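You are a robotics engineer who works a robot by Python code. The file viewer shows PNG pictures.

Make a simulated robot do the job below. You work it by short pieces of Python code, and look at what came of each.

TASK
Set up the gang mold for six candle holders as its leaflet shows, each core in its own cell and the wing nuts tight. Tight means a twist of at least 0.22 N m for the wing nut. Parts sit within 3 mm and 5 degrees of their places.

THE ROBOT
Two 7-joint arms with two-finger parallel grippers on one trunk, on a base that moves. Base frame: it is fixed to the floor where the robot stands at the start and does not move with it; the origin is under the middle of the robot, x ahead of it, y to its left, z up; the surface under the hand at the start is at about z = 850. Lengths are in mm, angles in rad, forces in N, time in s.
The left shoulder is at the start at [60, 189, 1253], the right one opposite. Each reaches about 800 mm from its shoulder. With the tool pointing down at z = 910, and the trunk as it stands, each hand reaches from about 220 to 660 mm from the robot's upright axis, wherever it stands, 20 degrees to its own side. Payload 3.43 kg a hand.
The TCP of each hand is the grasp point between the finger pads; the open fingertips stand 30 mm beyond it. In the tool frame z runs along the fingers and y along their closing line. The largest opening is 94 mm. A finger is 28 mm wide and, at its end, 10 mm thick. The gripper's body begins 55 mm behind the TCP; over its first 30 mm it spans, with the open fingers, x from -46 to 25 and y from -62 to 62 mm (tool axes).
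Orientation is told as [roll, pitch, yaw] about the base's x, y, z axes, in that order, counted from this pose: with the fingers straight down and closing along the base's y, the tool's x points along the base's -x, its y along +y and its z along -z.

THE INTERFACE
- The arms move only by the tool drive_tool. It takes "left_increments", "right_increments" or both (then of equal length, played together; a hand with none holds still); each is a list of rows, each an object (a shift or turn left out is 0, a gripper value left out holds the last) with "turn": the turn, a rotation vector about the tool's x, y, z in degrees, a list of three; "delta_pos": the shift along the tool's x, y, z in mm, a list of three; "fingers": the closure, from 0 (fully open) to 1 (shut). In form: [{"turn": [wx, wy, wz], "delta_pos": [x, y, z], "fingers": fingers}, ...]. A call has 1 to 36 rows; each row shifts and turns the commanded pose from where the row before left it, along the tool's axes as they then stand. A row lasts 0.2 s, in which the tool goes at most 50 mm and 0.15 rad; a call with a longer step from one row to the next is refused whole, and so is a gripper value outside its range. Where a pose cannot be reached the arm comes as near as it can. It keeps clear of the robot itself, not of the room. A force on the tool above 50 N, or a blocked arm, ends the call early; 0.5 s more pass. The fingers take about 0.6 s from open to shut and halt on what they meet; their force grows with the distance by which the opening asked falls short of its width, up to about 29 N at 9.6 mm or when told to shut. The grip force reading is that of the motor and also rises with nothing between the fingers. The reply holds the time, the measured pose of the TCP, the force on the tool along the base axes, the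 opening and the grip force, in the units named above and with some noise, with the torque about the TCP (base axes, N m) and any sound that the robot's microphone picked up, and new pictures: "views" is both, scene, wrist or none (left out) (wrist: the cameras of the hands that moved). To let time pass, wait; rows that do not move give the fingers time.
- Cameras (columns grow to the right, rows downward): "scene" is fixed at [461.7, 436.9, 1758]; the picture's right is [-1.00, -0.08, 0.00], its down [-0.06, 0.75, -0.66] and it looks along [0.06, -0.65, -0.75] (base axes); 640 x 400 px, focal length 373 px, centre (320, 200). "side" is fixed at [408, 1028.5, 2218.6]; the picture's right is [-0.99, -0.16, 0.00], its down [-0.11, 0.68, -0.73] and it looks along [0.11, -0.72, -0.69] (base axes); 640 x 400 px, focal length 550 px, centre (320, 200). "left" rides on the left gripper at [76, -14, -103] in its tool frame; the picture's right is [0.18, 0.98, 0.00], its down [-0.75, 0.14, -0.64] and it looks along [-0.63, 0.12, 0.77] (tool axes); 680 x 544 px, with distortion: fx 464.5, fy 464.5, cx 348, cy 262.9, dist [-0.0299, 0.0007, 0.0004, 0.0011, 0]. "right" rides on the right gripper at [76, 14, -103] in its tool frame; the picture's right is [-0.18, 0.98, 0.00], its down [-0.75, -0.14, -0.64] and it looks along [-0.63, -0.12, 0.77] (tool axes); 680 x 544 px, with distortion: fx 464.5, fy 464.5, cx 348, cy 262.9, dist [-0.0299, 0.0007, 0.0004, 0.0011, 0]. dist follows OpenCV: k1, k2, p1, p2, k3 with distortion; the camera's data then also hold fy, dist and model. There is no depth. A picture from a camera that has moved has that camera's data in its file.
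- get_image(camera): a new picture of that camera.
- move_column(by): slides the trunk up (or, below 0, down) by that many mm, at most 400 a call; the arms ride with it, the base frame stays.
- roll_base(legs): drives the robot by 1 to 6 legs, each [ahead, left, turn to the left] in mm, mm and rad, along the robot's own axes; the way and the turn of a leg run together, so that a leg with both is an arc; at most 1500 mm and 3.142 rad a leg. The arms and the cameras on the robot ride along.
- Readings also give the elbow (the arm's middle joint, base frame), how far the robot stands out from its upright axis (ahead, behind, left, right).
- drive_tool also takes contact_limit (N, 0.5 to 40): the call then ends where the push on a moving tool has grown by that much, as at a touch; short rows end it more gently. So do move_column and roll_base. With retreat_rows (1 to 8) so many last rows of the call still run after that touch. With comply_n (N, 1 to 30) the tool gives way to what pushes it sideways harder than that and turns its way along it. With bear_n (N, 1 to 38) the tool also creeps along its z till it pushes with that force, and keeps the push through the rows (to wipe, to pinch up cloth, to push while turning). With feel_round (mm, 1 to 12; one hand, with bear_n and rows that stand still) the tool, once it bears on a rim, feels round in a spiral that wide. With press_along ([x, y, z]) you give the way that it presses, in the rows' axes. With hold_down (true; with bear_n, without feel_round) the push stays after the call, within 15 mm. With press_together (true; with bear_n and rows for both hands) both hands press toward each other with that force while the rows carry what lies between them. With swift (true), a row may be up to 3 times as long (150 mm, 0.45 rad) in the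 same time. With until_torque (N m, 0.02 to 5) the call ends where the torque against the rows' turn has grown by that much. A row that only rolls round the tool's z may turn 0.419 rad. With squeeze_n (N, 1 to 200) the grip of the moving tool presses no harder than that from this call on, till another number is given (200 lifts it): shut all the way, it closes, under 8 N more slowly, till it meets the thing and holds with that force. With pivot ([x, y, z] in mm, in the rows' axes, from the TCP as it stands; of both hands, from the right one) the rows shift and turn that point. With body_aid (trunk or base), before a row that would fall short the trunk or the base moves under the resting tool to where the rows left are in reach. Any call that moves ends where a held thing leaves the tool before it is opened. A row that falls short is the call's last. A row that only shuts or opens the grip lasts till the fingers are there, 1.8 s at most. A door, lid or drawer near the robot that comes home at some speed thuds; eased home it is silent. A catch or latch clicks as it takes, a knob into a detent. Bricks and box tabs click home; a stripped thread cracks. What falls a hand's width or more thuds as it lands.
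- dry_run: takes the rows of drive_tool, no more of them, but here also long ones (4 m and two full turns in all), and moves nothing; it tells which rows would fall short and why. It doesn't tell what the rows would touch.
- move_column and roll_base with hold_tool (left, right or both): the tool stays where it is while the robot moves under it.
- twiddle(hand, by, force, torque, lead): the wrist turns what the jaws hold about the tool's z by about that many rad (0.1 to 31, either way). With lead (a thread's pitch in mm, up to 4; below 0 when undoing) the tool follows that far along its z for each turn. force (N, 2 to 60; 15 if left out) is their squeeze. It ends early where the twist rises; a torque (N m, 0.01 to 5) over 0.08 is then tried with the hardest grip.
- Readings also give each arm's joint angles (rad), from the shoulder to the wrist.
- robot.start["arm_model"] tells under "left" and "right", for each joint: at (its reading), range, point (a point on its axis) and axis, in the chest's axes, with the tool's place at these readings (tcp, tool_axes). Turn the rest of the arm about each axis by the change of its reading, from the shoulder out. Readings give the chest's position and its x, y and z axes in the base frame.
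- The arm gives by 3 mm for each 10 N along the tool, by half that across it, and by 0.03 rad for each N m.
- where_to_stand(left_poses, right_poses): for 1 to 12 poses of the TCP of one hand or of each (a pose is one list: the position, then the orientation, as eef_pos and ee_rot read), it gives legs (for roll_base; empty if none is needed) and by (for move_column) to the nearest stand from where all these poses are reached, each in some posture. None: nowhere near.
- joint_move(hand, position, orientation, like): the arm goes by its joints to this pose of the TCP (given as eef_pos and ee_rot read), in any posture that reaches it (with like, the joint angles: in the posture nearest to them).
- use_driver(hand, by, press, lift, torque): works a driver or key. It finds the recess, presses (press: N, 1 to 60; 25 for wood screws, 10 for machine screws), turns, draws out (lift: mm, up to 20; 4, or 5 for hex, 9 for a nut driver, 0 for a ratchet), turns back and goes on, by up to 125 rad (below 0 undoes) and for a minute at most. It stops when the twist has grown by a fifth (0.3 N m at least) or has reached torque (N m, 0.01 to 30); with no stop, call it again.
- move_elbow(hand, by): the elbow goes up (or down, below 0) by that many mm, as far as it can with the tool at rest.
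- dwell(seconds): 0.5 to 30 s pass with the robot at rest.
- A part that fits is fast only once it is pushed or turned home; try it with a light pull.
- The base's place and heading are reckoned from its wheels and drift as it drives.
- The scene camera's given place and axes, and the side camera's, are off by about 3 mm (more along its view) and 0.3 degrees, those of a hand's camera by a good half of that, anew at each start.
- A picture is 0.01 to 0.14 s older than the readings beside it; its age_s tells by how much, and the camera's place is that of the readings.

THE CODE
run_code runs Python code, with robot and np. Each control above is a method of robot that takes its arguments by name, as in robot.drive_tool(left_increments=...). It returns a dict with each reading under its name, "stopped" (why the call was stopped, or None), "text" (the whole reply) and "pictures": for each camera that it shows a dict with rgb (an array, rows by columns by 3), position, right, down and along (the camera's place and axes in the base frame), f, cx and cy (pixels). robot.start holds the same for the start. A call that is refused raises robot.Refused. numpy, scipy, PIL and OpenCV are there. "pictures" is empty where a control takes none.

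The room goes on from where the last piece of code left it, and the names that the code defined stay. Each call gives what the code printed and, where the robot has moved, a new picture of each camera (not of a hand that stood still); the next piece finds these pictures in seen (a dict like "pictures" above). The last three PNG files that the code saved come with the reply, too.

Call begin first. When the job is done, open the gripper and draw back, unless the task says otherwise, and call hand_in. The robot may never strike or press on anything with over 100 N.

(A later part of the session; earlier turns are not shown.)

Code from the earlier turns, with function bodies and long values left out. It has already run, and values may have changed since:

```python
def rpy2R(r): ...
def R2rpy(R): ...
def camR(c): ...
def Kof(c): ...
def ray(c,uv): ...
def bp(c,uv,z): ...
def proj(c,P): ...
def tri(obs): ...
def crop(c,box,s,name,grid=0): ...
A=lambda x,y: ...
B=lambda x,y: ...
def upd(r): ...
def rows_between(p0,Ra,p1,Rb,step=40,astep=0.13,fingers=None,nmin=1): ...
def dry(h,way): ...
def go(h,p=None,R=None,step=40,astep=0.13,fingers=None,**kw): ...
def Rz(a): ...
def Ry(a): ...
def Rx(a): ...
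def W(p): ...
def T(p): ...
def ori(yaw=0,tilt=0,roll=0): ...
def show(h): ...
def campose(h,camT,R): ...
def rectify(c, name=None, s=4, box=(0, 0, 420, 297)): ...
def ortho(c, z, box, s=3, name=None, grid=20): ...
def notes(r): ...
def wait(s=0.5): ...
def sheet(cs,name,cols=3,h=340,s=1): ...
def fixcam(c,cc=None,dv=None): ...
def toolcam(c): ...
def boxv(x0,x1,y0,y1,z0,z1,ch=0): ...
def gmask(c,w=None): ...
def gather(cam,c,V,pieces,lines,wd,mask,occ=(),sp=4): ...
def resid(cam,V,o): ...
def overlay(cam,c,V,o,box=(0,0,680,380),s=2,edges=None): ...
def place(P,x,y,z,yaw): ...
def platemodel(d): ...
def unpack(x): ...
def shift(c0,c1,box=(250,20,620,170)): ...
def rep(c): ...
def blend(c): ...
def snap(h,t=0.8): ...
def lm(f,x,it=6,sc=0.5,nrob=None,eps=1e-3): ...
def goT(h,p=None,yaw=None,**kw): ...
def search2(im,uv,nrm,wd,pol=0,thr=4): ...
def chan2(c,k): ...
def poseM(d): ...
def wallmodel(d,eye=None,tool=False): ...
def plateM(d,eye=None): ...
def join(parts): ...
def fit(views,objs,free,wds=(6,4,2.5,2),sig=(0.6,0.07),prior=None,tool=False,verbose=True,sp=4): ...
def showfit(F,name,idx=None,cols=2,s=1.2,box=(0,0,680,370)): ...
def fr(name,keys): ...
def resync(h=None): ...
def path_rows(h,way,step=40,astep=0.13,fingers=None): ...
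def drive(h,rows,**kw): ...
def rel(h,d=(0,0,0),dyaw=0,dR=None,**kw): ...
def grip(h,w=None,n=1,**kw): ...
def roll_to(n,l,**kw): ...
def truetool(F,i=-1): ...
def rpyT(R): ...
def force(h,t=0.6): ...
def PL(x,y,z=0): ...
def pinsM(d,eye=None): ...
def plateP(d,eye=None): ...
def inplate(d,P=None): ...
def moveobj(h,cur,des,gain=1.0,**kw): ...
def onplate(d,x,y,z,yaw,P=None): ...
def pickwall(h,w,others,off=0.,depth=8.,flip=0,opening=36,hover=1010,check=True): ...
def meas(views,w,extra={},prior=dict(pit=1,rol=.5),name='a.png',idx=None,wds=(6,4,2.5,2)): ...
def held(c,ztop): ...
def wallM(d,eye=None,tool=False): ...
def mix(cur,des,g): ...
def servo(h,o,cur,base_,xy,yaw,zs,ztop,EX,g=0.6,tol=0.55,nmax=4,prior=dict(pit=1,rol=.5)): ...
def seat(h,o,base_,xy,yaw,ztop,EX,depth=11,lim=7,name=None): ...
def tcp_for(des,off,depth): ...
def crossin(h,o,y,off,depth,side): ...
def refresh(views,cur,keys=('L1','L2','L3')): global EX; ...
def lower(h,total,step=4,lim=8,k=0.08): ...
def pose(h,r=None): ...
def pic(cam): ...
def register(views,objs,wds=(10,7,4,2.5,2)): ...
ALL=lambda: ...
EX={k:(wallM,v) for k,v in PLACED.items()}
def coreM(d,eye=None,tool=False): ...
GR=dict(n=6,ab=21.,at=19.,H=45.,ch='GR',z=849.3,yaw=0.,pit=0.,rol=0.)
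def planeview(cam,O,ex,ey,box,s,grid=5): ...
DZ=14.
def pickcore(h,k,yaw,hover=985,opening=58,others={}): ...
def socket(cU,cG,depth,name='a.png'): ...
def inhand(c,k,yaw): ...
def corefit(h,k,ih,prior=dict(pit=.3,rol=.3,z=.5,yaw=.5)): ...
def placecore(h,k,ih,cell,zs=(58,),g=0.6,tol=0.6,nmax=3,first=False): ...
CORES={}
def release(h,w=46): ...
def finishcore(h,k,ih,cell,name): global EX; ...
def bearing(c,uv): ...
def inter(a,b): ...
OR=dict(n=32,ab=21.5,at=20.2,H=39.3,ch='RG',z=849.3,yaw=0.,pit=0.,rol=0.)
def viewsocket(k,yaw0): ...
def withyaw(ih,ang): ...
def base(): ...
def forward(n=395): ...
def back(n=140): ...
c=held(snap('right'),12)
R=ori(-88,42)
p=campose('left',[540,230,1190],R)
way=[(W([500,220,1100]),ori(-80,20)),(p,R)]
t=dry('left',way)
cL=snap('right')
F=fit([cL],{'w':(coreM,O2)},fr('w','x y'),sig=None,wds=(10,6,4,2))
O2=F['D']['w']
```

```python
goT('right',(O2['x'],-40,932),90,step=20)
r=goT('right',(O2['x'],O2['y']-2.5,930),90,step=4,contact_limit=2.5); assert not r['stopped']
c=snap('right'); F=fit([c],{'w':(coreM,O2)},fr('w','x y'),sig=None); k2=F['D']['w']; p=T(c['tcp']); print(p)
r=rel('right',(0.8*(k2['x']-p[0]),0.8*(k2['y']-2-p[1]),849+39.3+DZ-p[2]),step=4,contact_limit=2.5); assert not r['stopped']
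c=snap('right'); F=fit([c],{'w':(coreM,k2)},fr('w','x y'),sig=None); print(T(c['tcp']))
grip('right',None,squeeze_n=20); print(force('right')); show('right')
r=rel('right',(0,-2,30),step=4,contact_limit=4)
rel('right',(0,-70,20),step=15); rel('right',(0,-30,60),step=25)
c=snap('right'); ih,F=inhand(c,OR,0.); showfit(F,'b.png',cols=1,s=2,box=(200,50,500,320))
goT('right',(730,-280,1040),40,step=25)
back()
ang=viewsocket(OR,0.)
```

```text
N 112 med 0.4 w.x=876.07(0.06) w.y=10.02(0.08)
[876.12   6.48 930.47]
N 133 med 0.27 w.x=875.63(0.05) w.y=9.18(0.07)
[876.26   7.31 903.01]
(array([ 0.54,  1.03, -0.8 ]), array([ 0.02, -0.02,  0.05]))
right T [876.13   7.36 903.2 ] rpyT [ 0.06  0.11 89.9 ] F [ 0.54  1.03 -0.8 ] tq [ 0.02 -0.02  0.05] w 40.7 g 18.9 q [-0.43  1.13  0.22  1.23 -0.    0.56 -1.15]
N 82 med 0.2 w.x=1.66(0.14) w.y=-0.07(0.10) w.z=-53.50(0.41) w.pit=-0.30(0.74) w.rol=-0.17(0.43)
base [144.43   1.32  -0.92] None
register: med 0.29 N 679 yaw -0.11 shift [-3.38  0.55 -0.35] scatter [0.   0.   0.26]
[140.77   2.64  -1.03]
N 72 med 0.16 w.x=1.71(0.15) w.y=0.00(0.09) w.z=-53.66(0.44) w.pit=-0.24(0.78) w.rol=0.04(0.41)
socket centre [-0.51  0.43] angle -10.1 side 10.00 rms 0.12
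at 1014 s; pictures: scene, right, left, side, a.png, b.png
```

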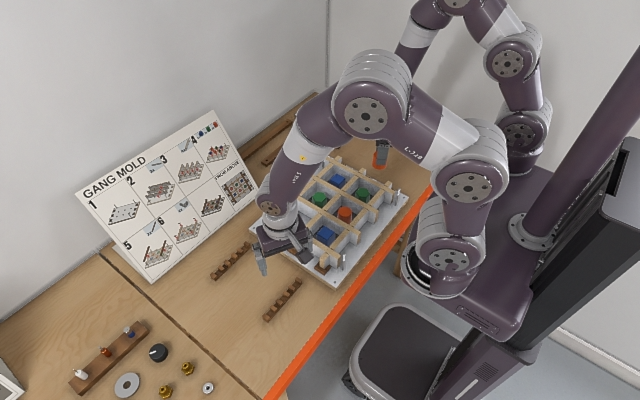

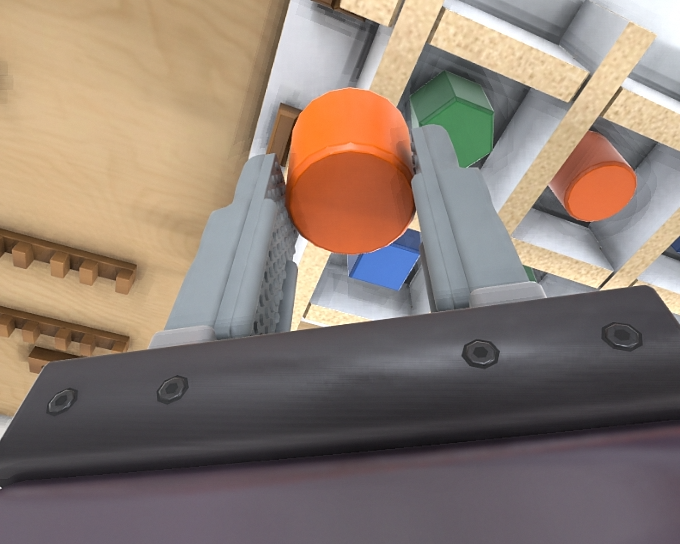

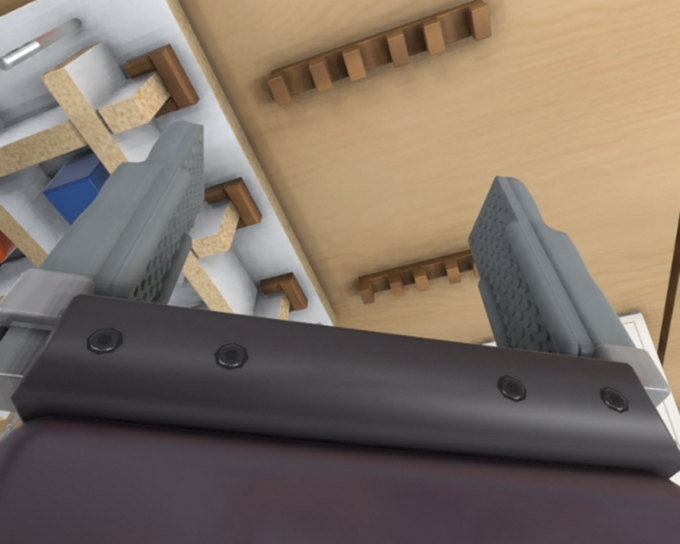

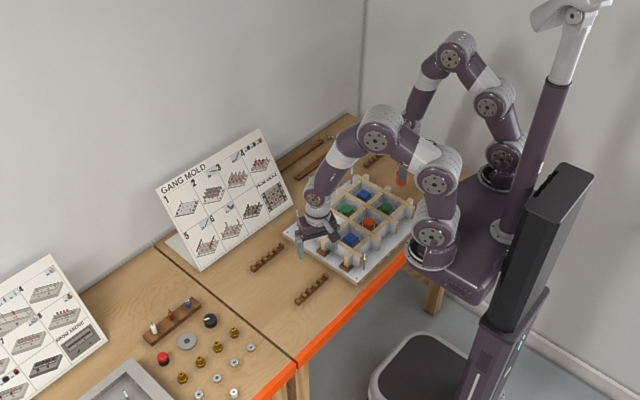

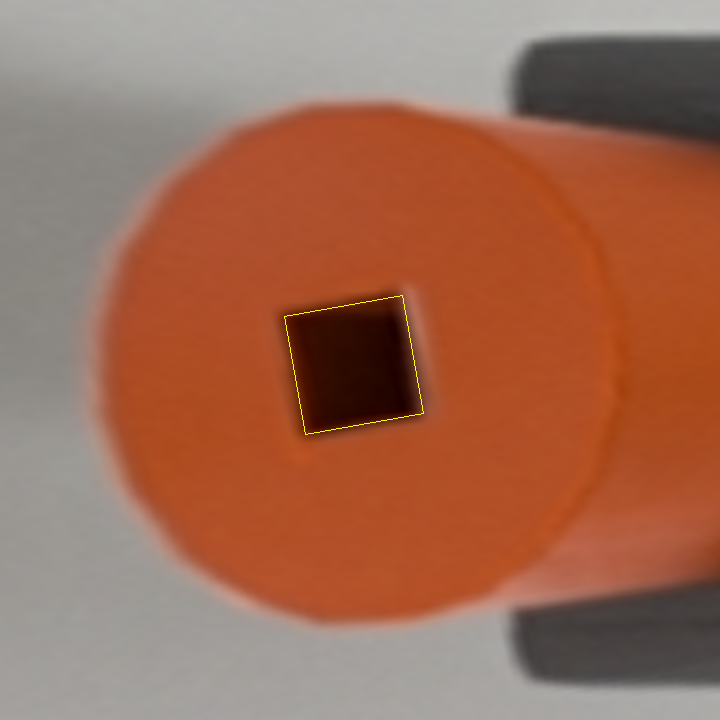

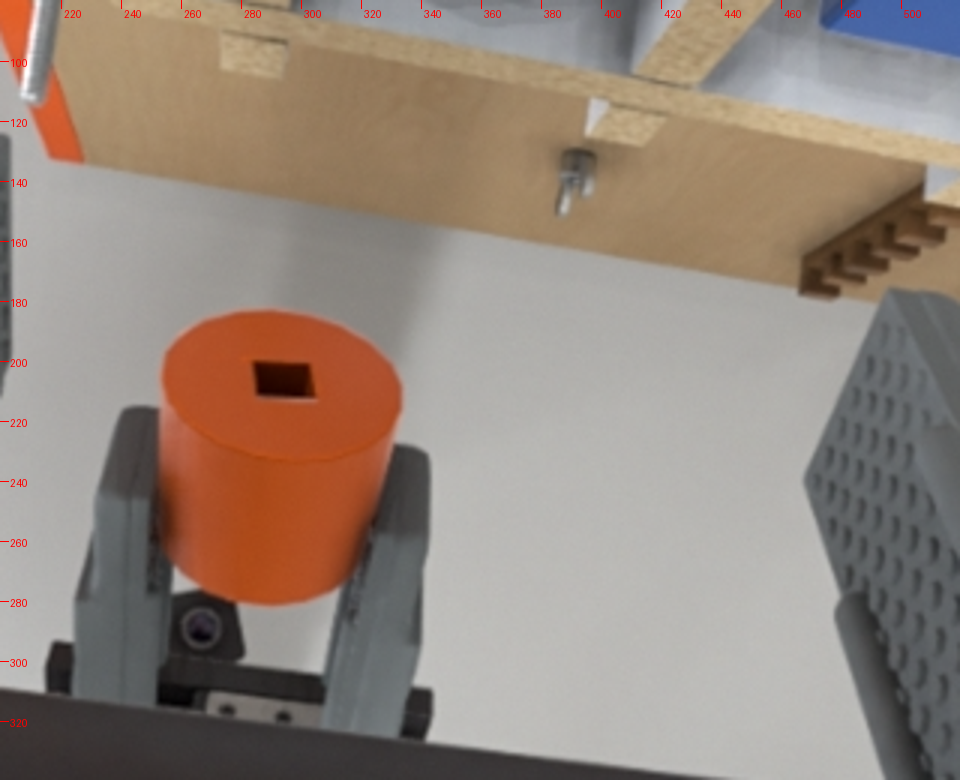

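```python
ih,F=inhand(snap('right'),OR,0.); ih=withyaw(dict(ih,pit=ih['pit']*.5,rol=ih['rol']*.5),ang); print(ih)
cell=(48.03,96.05); cur,F,ok=placecore('right',OR,ih,cell,zs=(55,16),first=True); print(cur,ok)
```

```text
N 92 med 0.19 w.x=0.65(0.14) w.y=-0.02(0.09) w.z=-55.63(0.40) w.pit=-0.88(0.65) w.rol=-0.85(0.38)
{'n': 32, 'ab': 21.729516739610737, 'at': 20.455891339364197, 'H': 39.3, 'ch': 'RG', 'z': -55.62669556807077, 'yaw': np.float64(-10.091624302785506), 'pit': np.float64(-0.5085946893309228), 'rol': np.float64(-0.34005004739718886), 'x': 0.6452521465203522, 'y': -0.01531438395593903}
start [-0.52 -0.59 74.64  0.13  0.14  0.11] 557 0.21
z 55 err [ 0.63 -0.67 55.38  0.14  0.15  0.11] F [ 0.53  0.67 -1.  ] 571 0.24
z 16 err [ 1.07  0.17 15.63 -0.34 -0.02 -0.38] F [ 0.22  0.6  -0.3 ] 470 0.22
z 16 err [ 0.19 -0.98 16.51  0.18  0.36 -0.01] F [ 0.17  0.1  -0.3 ] 482 0.30
z 16 err [-0.03  0.33 15.23  0.16  0.    0.21] F [-0.32 -1.01 -0.3 ] 452 0.20
{'n': 32, 'ab': 21.729516739610737, 'at': 20.455891339364197, 'H': 39.3, 'ch': 'RG', 'z': np.float64(883.24866656305), 'yaw': np.float64(-0.941499381077735), 'pit': np.float64(0.0006421761490737831), 'rol': np.float64(0.2089037586395415), 'x': np.float64(609.3303847969723), 'y': np.float64(104.74891748776342)} True
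at 1028 s; pictures: scene, right, side
```

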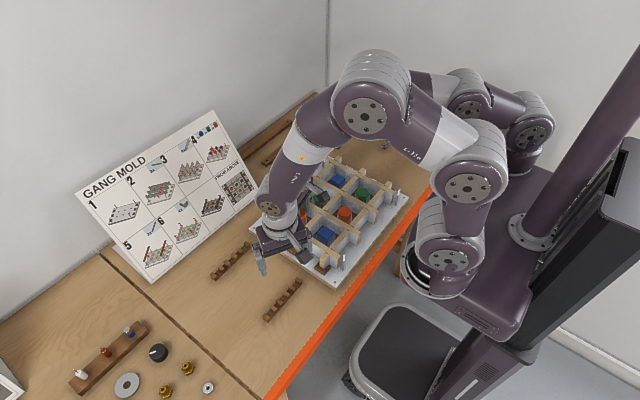

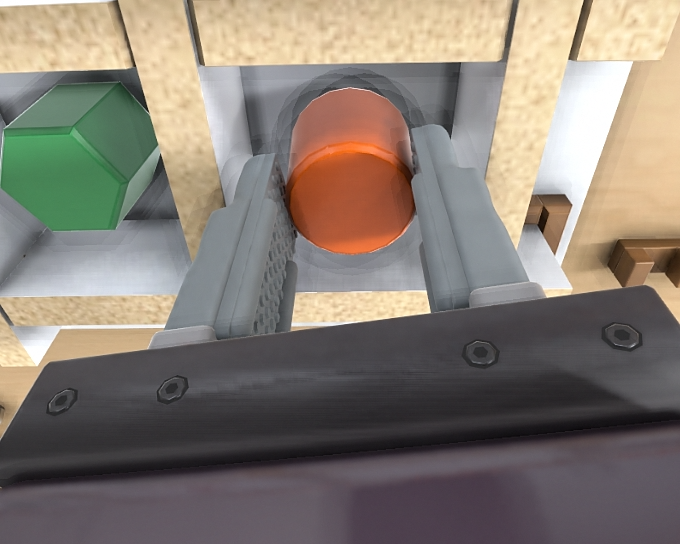

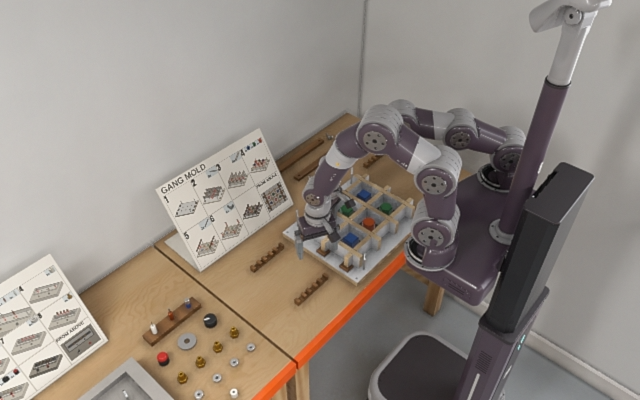

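```python
import inspect
finishcore('right',OR,ih,cell,'o2')
```

```text
start [-0.02  0.3  15.2   0.16  0.    0.21] 451 0.19
z 12 err [-0.26  0.4  13.07 -0.34 -0.24 -0.24] F [0.34 0.21 0.  ] 442 0.21
z 8 err [ 0.4  -0.22  7.24  0.13  0.12  0.11] F [0.22 0.02 0.4 ] 407 0.21
[609.46 104.17 928.1 ] [ 1.6  -0.31 -0.7 ] [-0.02 -0.03 -0.02]
  >> stopped in row 4 (right hand): the force on the tool changed by as much as was asked; the commanded pose now lies on the row's line, as far along as the tool got
STOP: stopped in row 4 (right hand): the force on the tool changed by as much as was asked; the commanded pose now lies on the row's line, as far along as the tool got
[608.64 103.79 926.7 ] [ 1.34  2.22 -1.1 ] [0.06 0.04 0.01]
seated [-0.34 -0.53  2.15  0.17  0.12  0.3 ]
Traceback (most recent call last):
  File "code91", line 2, in <module>
    finishcore('right',OR,ih,cell,'o2')
    ~~~~~~~~~~^^^^^^^^^^^^^^^^^^^^^^^^^
  File "code71", line 11, in finishcore
    assert abs(e[2])<1.3
           ^^^^^^^^^^^^^
AssertionError
at 1038 s; pictures: scene, right, side
```

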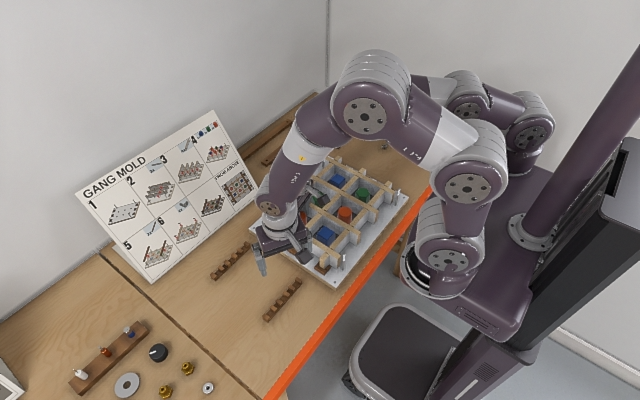

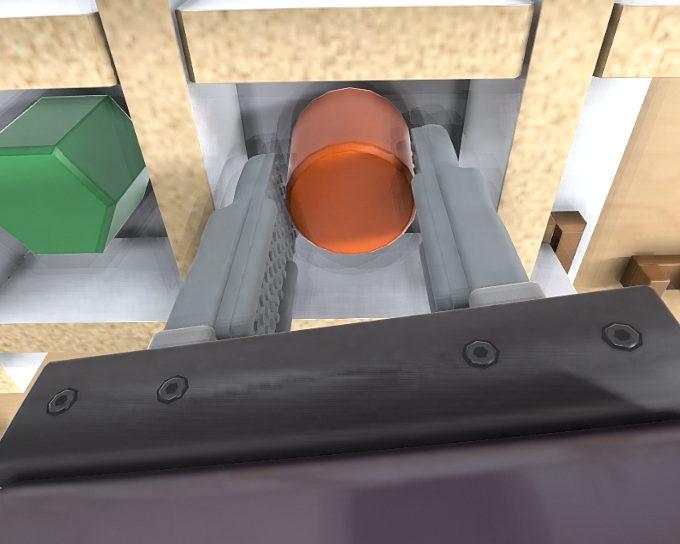

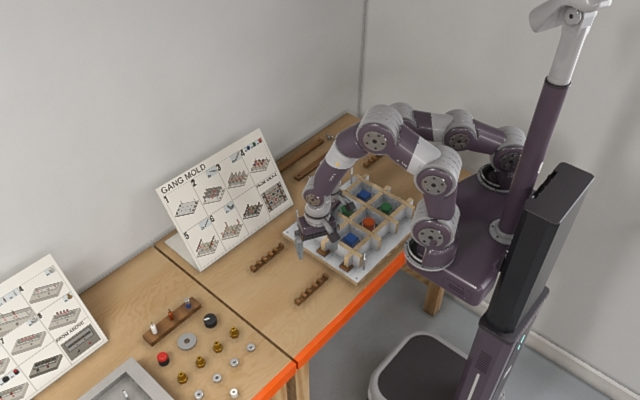

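```python
import glob,os
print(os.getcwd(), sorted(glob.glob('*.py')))
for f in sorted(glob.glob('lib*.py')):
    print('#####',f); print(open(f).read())
print(force('right'))
```

```text
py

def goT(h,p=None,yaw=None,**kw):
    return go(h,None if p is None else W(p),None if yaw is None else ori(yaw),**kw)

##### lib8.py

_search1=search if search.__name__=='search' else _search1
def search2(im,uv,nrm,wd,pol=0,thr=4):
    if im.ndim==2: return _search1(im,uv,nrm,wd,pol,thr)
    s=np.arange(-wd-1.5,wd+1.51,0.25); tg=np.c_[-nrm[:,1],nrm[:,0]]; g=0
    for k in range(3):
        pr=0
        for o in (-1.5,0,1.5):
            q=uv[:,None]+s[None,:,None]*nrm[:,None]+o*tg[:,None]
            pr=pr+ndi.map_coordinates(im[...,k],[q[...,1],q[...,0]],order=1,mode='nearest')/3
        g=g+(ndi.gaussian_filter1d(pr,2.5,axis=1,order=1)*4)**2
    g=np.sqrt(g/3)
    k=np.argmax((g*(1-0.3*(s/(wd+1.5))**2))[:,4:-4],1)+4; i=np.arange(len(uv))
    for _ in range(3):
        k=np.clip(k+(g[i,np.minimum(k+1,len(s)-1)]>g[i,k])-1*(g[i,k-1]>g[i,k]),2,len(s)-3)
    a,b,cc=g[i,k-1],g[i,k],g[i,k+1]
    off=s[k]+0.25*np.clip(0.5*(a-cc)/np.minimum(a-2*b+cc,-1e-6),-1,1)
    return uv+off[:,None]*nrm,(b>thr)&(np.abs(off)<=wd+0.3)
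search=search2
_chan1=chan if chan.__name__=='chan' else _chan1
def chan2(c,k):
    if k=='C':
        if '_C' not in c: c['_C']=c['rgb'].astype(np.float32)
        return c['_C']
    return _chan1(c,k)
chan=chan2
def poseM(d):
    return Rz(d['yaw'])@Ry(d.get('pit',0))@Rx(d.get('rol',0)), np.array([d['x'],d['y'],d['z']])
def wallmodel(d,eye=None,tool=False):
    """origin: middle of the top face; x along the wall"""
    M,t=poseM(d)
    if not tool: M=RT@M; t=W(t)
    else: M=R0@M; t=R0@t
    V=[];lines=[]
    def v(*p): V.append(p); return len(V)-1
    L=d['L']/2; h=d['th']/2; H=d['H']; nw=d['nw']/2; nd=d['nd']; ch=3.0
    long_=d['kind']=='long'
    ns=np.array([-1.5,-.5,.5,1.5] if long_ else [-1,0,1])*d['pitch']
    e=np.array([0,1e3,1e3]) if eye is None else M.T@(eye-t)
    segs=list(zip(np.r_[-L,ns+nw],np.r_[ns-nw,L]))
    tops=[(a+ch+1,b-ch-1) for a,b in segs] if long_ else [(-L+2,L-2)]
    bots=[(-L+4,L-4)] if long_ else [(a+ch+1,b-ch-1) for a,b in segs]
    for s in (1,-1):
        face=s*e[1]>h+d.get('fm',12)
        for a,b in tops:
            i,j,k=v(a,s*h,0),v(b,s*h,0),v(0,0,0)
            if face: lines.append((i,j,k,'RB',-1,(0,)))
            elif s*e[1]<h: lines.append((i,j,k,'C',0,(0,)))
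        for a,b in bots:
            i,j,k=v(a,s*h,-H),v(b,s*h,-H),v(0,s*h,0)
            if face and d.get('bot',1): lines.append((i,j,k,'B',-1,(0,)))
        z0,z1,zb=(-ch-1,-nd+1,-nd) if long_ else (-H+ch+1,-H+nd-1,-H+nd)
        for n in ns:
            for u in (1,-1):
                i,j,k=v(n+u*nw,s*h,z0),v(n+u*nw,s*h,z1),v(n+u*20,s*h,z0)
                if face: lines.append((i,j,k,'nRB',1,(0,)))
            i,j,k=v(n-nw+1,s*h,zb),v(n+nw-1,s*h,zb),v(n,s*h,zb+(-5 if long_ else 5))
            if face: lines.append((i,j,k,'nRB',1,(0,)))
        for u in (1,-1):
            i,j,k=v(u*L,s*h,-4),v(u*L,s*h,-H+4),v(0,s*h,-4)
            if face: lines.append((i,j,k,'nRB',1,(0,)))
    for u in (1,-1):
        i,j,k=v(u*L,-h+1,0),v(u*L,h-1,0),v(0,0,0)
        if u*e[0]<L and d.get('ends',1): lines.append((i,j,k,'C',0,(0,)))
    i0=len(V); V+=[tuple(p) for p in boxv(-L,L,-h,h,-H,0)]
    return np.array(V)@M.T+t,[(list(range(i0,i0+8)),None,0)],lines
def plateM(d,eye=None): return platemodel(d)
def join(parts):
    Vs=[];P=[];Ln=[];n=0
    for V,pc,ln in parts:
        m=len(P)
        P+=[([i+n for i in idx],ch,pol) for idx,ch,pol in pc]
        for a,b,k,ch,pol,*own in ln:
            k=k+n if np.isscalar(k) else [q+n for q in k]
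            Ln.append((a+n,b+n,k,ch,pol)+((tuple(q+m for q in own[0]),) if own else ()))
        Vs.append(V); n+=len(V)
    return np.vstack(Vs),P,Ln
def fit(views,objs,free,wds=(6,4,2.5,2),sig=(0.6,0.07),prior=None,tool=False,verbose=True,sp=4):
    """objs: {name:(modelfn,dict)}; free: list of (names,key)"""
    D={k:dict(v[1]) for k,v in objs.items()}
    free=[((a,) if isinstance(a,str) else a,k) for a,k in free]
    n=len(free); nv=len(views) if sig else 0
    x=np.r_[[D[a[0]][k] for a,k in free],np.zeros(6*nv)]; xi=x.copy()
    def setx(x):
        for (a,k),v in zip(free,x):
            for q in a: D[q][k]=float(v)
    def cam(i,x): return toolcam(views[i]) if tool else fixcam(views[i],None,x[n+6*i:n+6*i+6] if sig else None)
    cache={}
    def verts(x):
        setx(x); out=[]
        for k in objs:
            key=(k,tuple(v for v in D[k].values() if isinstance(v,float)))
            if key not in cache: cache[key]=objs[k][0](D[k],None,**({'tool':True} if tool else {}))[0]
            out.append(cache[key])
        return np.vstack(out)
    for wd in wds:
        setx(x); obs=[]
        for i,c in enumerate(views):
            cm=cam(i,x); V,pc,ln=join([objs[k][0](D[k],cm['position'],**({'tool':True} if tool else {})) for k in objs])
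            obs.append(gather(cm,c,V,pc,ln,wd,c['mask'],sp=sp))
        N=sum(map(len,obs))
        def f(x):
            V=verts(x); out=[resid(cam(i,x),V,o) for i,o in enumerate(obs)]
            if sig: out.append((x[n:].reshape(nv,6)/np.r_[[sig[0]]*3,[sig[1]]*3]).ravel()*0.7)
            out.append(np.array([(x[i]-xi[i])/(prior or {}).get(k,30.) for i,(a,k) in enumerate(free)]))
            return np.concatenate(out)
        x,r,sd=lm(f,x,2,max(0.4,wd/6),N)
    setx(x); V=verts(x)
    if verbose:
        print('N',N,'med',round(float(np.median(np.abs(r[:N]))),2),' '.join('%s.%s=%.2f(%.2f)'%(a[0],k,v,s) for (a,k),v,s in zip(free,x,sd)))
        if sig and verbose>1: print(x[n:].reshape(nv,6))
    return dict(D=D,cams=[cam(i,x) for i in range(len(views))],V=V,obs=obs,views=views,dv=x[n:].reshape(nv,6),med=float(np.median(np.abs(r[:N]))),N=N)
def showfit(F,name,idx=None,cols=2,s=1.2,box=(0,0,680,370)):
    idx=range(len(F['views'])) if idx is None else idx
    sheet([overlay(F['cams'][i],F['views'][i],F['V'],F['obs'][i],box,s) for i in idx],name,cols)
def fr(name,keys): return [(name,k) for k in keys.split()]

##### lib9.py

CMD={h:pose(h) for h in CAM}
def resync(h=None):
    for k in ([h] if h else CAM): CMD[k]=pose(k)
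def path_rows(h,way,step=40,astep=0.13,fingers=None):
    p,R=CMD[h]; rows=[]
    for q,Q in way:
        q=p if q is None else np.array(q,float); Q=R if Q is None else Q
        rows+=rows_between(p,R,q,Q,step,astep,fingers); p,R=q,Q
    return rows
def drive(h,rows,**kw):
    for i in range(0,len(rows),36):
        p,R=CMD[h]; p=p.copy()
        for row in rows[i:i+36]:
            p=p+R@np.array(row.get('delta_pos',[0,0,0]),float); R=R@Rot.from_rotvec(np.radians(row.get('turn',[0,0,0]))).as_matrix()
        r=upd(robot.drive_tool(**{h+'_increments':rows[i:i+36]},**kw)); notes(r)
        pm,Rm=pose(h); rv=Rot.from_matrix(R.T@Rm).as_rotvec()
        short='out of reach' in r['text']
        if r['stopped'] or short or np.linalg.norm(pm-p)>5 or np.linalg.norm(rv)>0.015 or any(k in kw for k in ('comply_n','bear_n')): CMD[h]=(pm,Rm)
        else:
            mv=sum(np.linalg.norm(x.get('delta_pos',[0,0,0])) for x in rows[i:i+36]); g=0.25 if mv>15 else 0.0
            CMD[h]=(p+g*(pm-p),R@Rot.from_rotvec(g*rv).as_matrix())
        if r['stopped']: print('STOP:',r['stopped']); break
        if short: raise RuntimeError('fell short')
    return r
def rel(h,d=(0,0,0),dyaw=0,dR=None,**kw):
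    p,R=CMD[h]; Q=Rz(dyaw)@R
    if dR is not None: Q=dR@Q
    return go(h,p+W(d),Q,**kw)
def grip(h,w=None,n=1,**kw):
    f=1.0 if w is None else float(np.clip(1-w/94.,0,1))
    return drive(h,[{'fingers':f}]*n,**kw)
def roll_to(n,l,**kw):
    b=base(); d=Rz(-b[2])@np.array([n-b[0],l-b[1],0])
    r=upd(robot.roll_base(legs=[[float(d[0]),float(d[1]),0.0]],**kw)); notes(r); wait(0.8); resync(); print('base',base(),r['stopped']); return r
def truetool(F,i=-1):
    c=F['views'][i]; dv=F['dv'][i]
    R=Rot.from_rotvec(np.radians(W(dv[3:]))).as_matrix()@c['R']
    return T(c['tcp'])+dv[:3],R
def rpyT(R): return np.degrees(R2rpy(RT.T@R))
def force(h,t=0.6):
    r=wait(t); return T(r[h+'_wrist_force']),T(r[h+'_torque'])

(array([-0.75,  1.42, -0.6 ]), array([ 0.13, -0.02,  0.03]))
at 1039 s; pictures: scene, side
```

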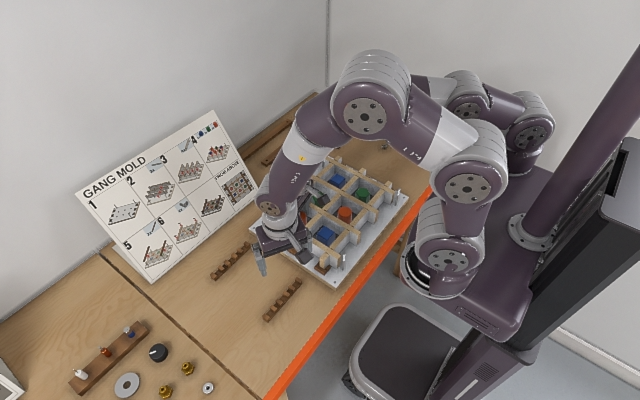

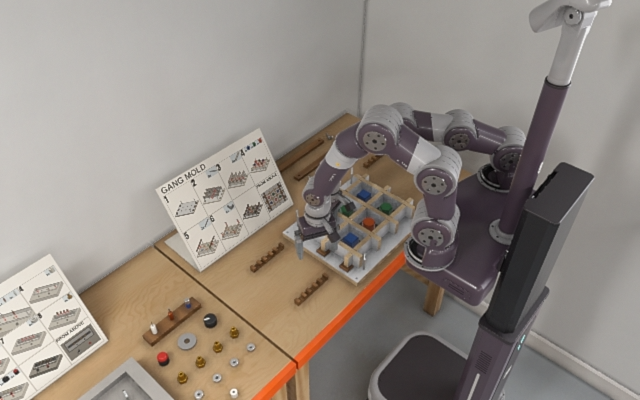

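```python
r=lower('right',6,step=2,lim=8)
print(force('right'))
cur,F=corefit('right',OR,ih)
print(cur, inplate(cur) if 'inplate' in globals() else None)
```

```text
[608.62 104.02 926.6 ] [-1.01 -0.26  4.8 ] [-0.11 -0.1   0.01]
[609.07 102.88 925.8 ] [-1.24 -1.23  9.5 ] [-0.08 -0.08 -0.02]
[609.2  102.85 925.7 ] [-2.95 -0.16 12.3 ] [-0.15 -0.06 -0.05]
(array([-2.78, -0.06, 11.9 ]), array([-0.14, -0.02, -0.05]))
{'n': 32, 'ab': 21.729516739610737, 'at': 20.455891339364197, 'H': 39.3, 'ch': 'RG', 'z': np.float64(869.5210600780689), 'yaw': np.float64(-0.9992137233588776), 'pit': np.float64(-0.09658206343760345), 'rol': np.float64(-0.11505598084389414), 'x': np.float64(608.8601493271499), 'y': np.float64(103.89743300700256)} [47.55 95.52  1.5   0.11 -0.1  -0.12]
at 1044 s; pictures: scene, side
```

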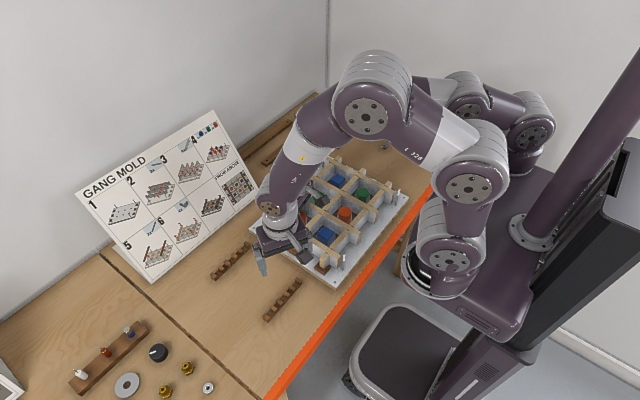

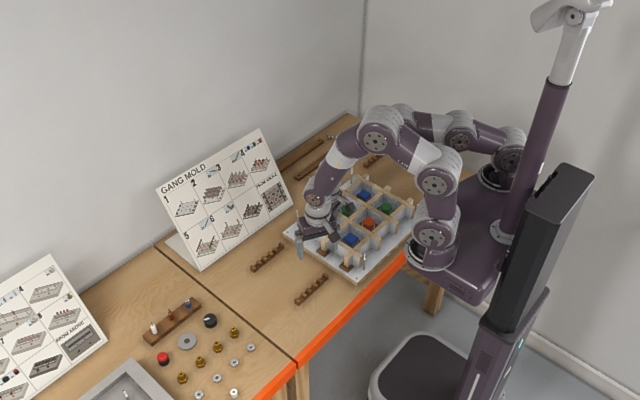

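```python
rel('right',(0,0,1.5)); release('right'); show('right')
print(CORES.keys(), list(ALL().keys()))
print(CORES)
```

```text
(array([ 0.18, -0.48,  0.3 ]), array([-0.02, -0.05,  0.02]))
right T [ 609.17  104.46 1000.3 ] rpyT [0.23 0.17 8.88] F [-0.04  0.45  0.4 ] tq [-0.02 -0.    0.03] w 46.0 g 0.0 q [-0.63  1.04  0.02  1.32  0.01  0.75  0.45]
dict_keys(['g1', 'b1', 'b2', 'o1', 'g2']) ['P', 'L1', 'L2', 'L3', 'C1', 'C3', 'C4', 'C2', 'g1', 'b1', 'b2', 'o1', 'g2']
{'g1': {'n': 6, 'ab': 20.7072069709374, 'at': 19.400254860013543, 'H': 39.3, 'ch': 'GR', 'z': 868.021927096667, 'yaw': np.float64(-1.105395038083753), 'pit': 0.0, 'rol': 0.0, 'x': 509.6042222233348, 'y': -85.79599679606864}, 'b1': {'n': 4, 'ab': 19.69706753040573, 'at': 18.52265348563732, 'H': 39.3, 'ch': 'BR', 'z': 868.021927096667, 'yaw': np.float64(-1.105395038083753), 'pit': 0.0, 'rol': 0.0, 'x': 605.646345460746, 'y': -87.6491465606303}, 'b2': {'n': 4, 'ab': 19.69706753040573, 'at': 18.52265348563732, 'H': 39.3, 'ch': 'BR', 'z': 868.021927096667, 'yaw': np.float64(-1.105395038083753), 'pit': 0.0, 'rol': 0.0, 'x': 513.3101359207353, 'y': 106.26825340075328}, 'o1': {'n': 32, 'ab': 21.729516739610737, 'at': 20.455891339364197, 'H': 39.3, 'ch': 'RG', 'z': 868.021927096667, 'yaw': np.float64(-1.105395038083753), 'pit': 0.0, 'rol': 0.0, 'x': 511.45717907203505, 'y': 10.236128302342317}, 'g2': {'n': 6, 'ab': 20.7072069709374, 'at': 19.400254860013543, 'H': 39.3, 'ch': 'GR', 'z': 868.021927096667, 'yaw': np.float64(-1.105395038083753), 'pit': 0.0, 'rol': 0.0, 'x': 607.4993023094463, 'y': 8.382978537780657}}
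at 1049 s; pictures: scene, right, side
```

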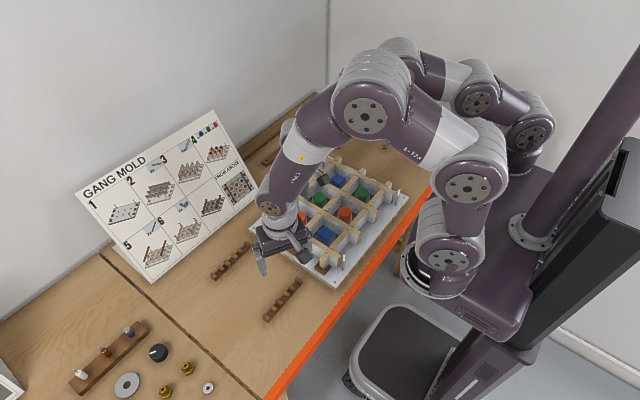

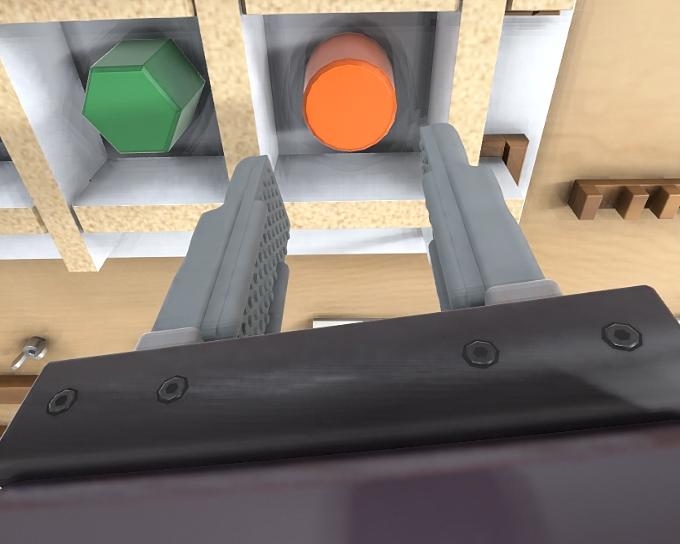

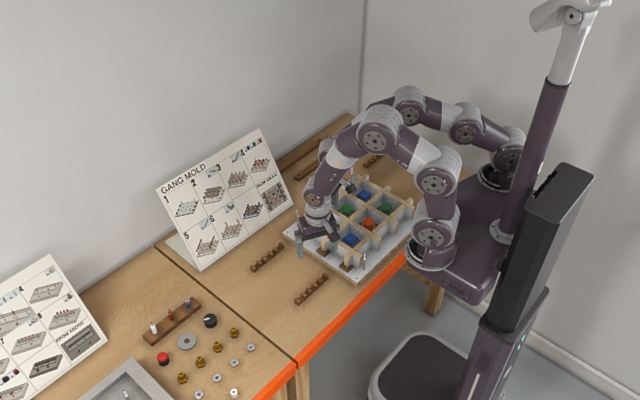

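```python
CORES['o2']=dict(CORES['o1'],x=float(PL(48.03,96.05,0)[0]),y=float(PL(48.03,96.05,0)[1]))
VV=[]
grip('right',80)
for p,y in [((600,90,1020),30),((520,80,1020),0),((500,-60,1020),0),((600,-70,1020),0),((600,-40,1020),60),((540,-30,1020),-50)]:
    goT('right',p,y); VV.append(snap('right'))
objs=ALL(); print(objs.keys())
free=[]
for k in CORES: free+=fr(k,'x y z')+(fr(k,'yaw') if k[0]!='o' else [])
F=fit(VV,objs,free,wds=(5,3,2),verbose=False); print(F['med'],F['N'])
for k in CORES: print(k,inplate(F['D'][k]))
showfit(F,'f.png',cols=2,s=1.2)
```

```text
dict_keys(['P', 'L1', 'L2', 'L3', 'C1', 'C3', 'C4', 'C2', 'g1', 'b1', 'b2', 'o1', 'g2'])
Traceback (most recent call last):
  File "code99", line 9, in <module>
    F=fit(VV,objs,free,wds=(5,3,2),verbose=False); print(F['med'],F['N'])
KeyError: 'o2'
at 1065 s; pictures: scene, right, side
```

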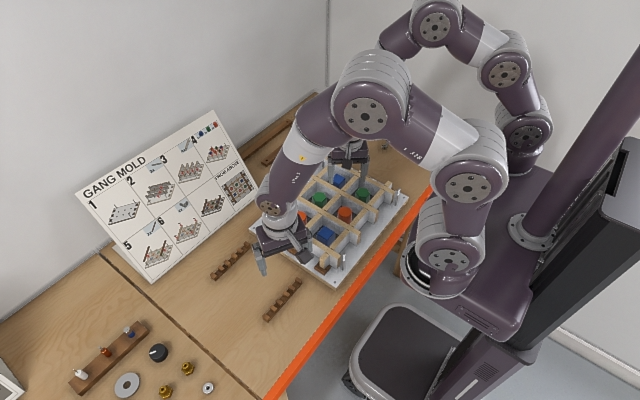

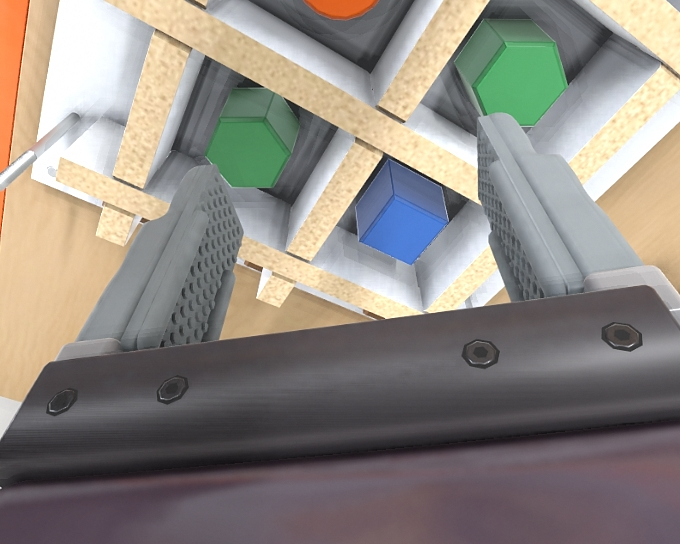

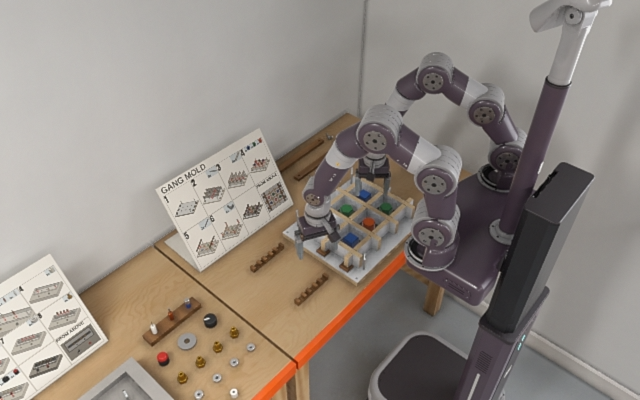

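```python
print(EX.keys())
EX['o2']=(coreM,CORES['o2'])
objs=ALL(); print(objs.keys())
F=fit(VV,objs,free,wds=(5,3,2),verbose=False); print(F['med'],F['N'])
for k in CORES: print(k,inplate(F['D'][k]))
showfit(F,'f.png',cols=2,s=1.2); FV=F
```

```text
dict_keys(['L1', 'L2', 'L3', 'C1', 'C3', 'C4', 'C2', 'g1', 'b1', 'b2', 'o1', 'g2'])
dict_keys(['P', 'L1', 'L2', 'L3', 'C1', 'C3', 'C4', 'C2', 'g1', 'b1', 'b2', 'o1', 'g2', 'o2'])
0.22044053035077163 4236
g1 [-48.09 -95.9   -0.25   0.21   0.     0.  ]
b1 [ 48.06 -96.53  -0.17   0.25   0.     0.  ]
b2 [-48.47  96.36  -0.05   1.6    0.     0.  ]
o1 [-47.71   0.24  -0.29   0.     0.     0.  ]
g2 [48.06 -0.32 -0.13  0.51  0.    0.  ]
o2 [48.31 95.75 -0.03  0.    0.    0.  ]
at 1065 s; pictures: f.png
```

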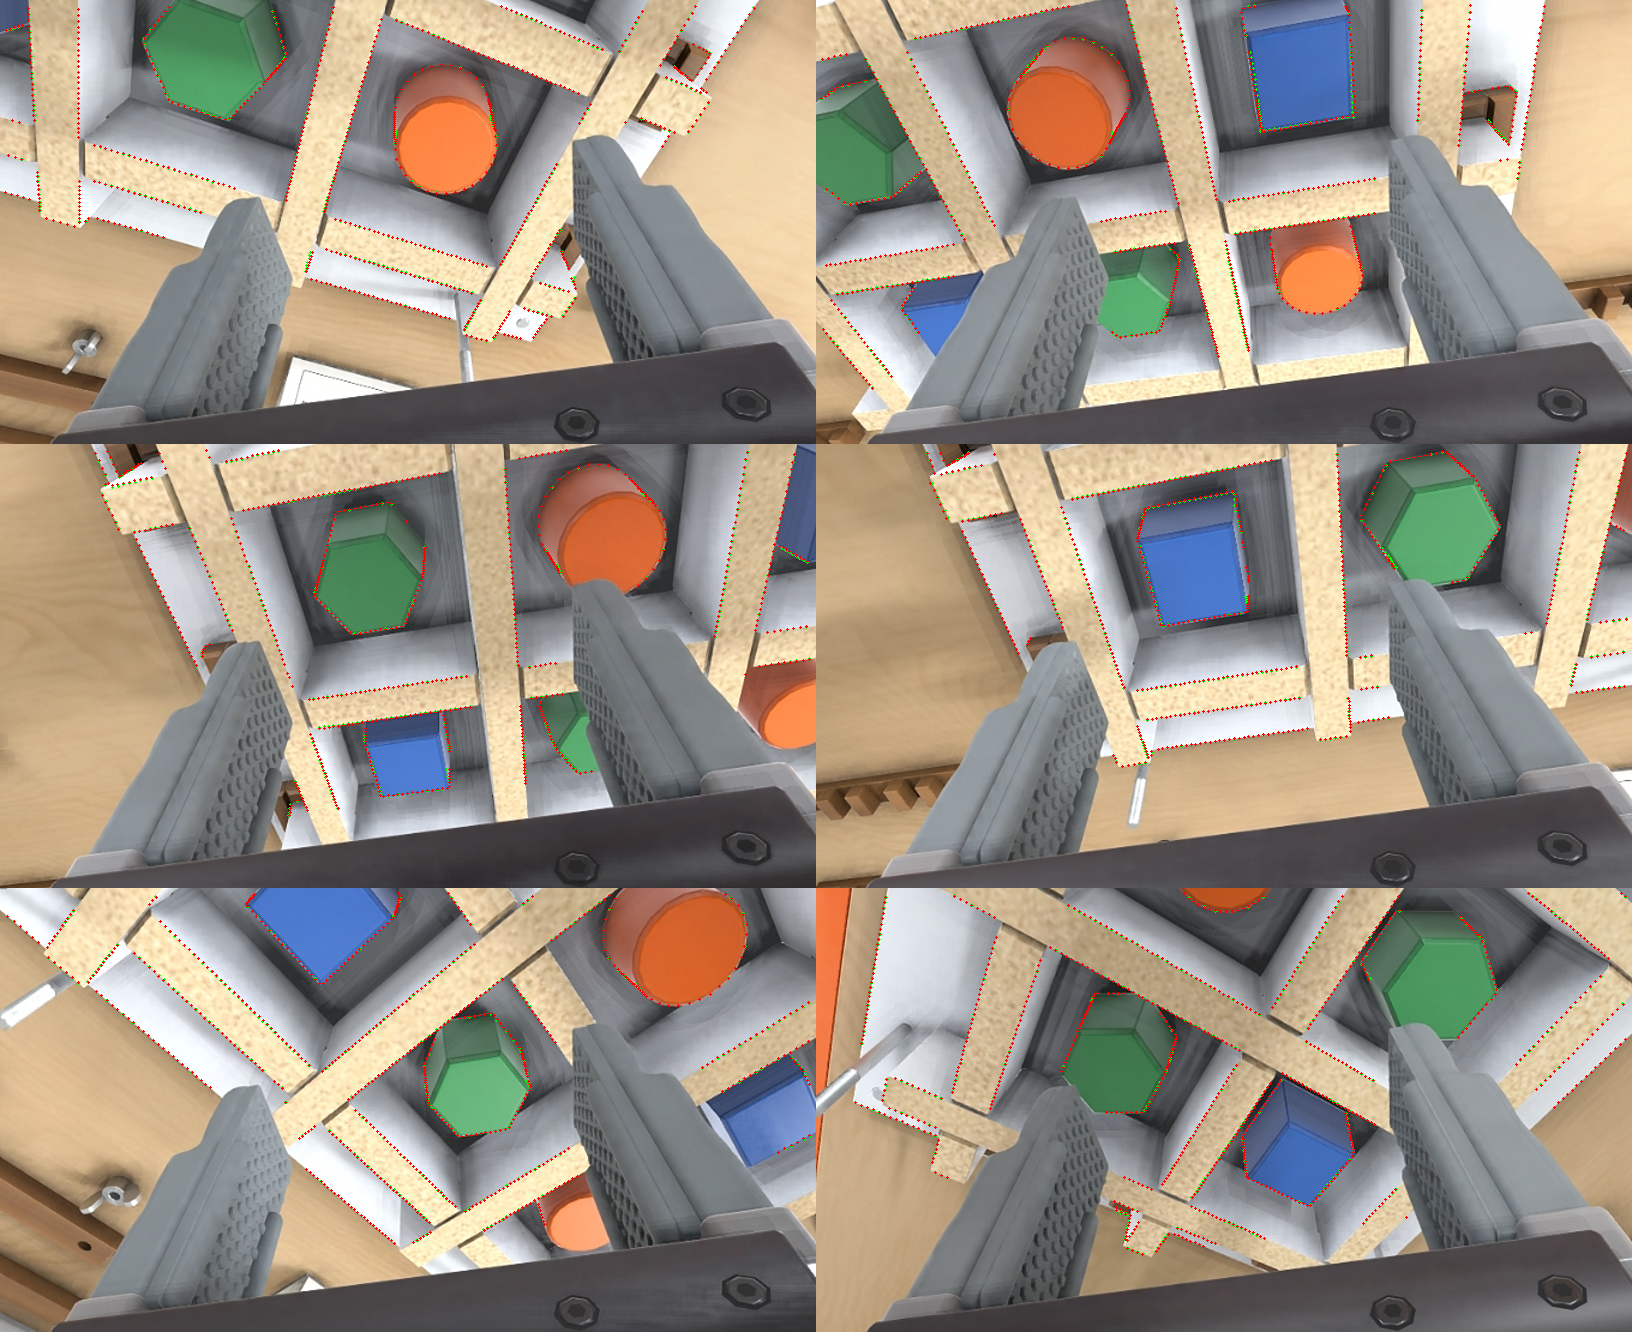

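```python
SV=[]
for p,y in [((420,-110,1000),-90),((440,-120,1000),-130),((405,-120,1000),-50),((680,-135,1000),0),((690,-120,1000),-60),((690,-150,1000),50)]:
    print(dry('right',[(W(p),ori(y))])[:150])
    try:
        goT('right',p,y); SV.append(snap('right'))
    except Exception as e: print(e)
sheet(SV,'f.png',cols=2,h=370,s=1.25)
```

```text
every row is in reach
every row is in reach
every row is in reach
every row is in reach
every row is in reach
every row is in reach
at 1085 s; pictures: scene, right, side, f.png
```

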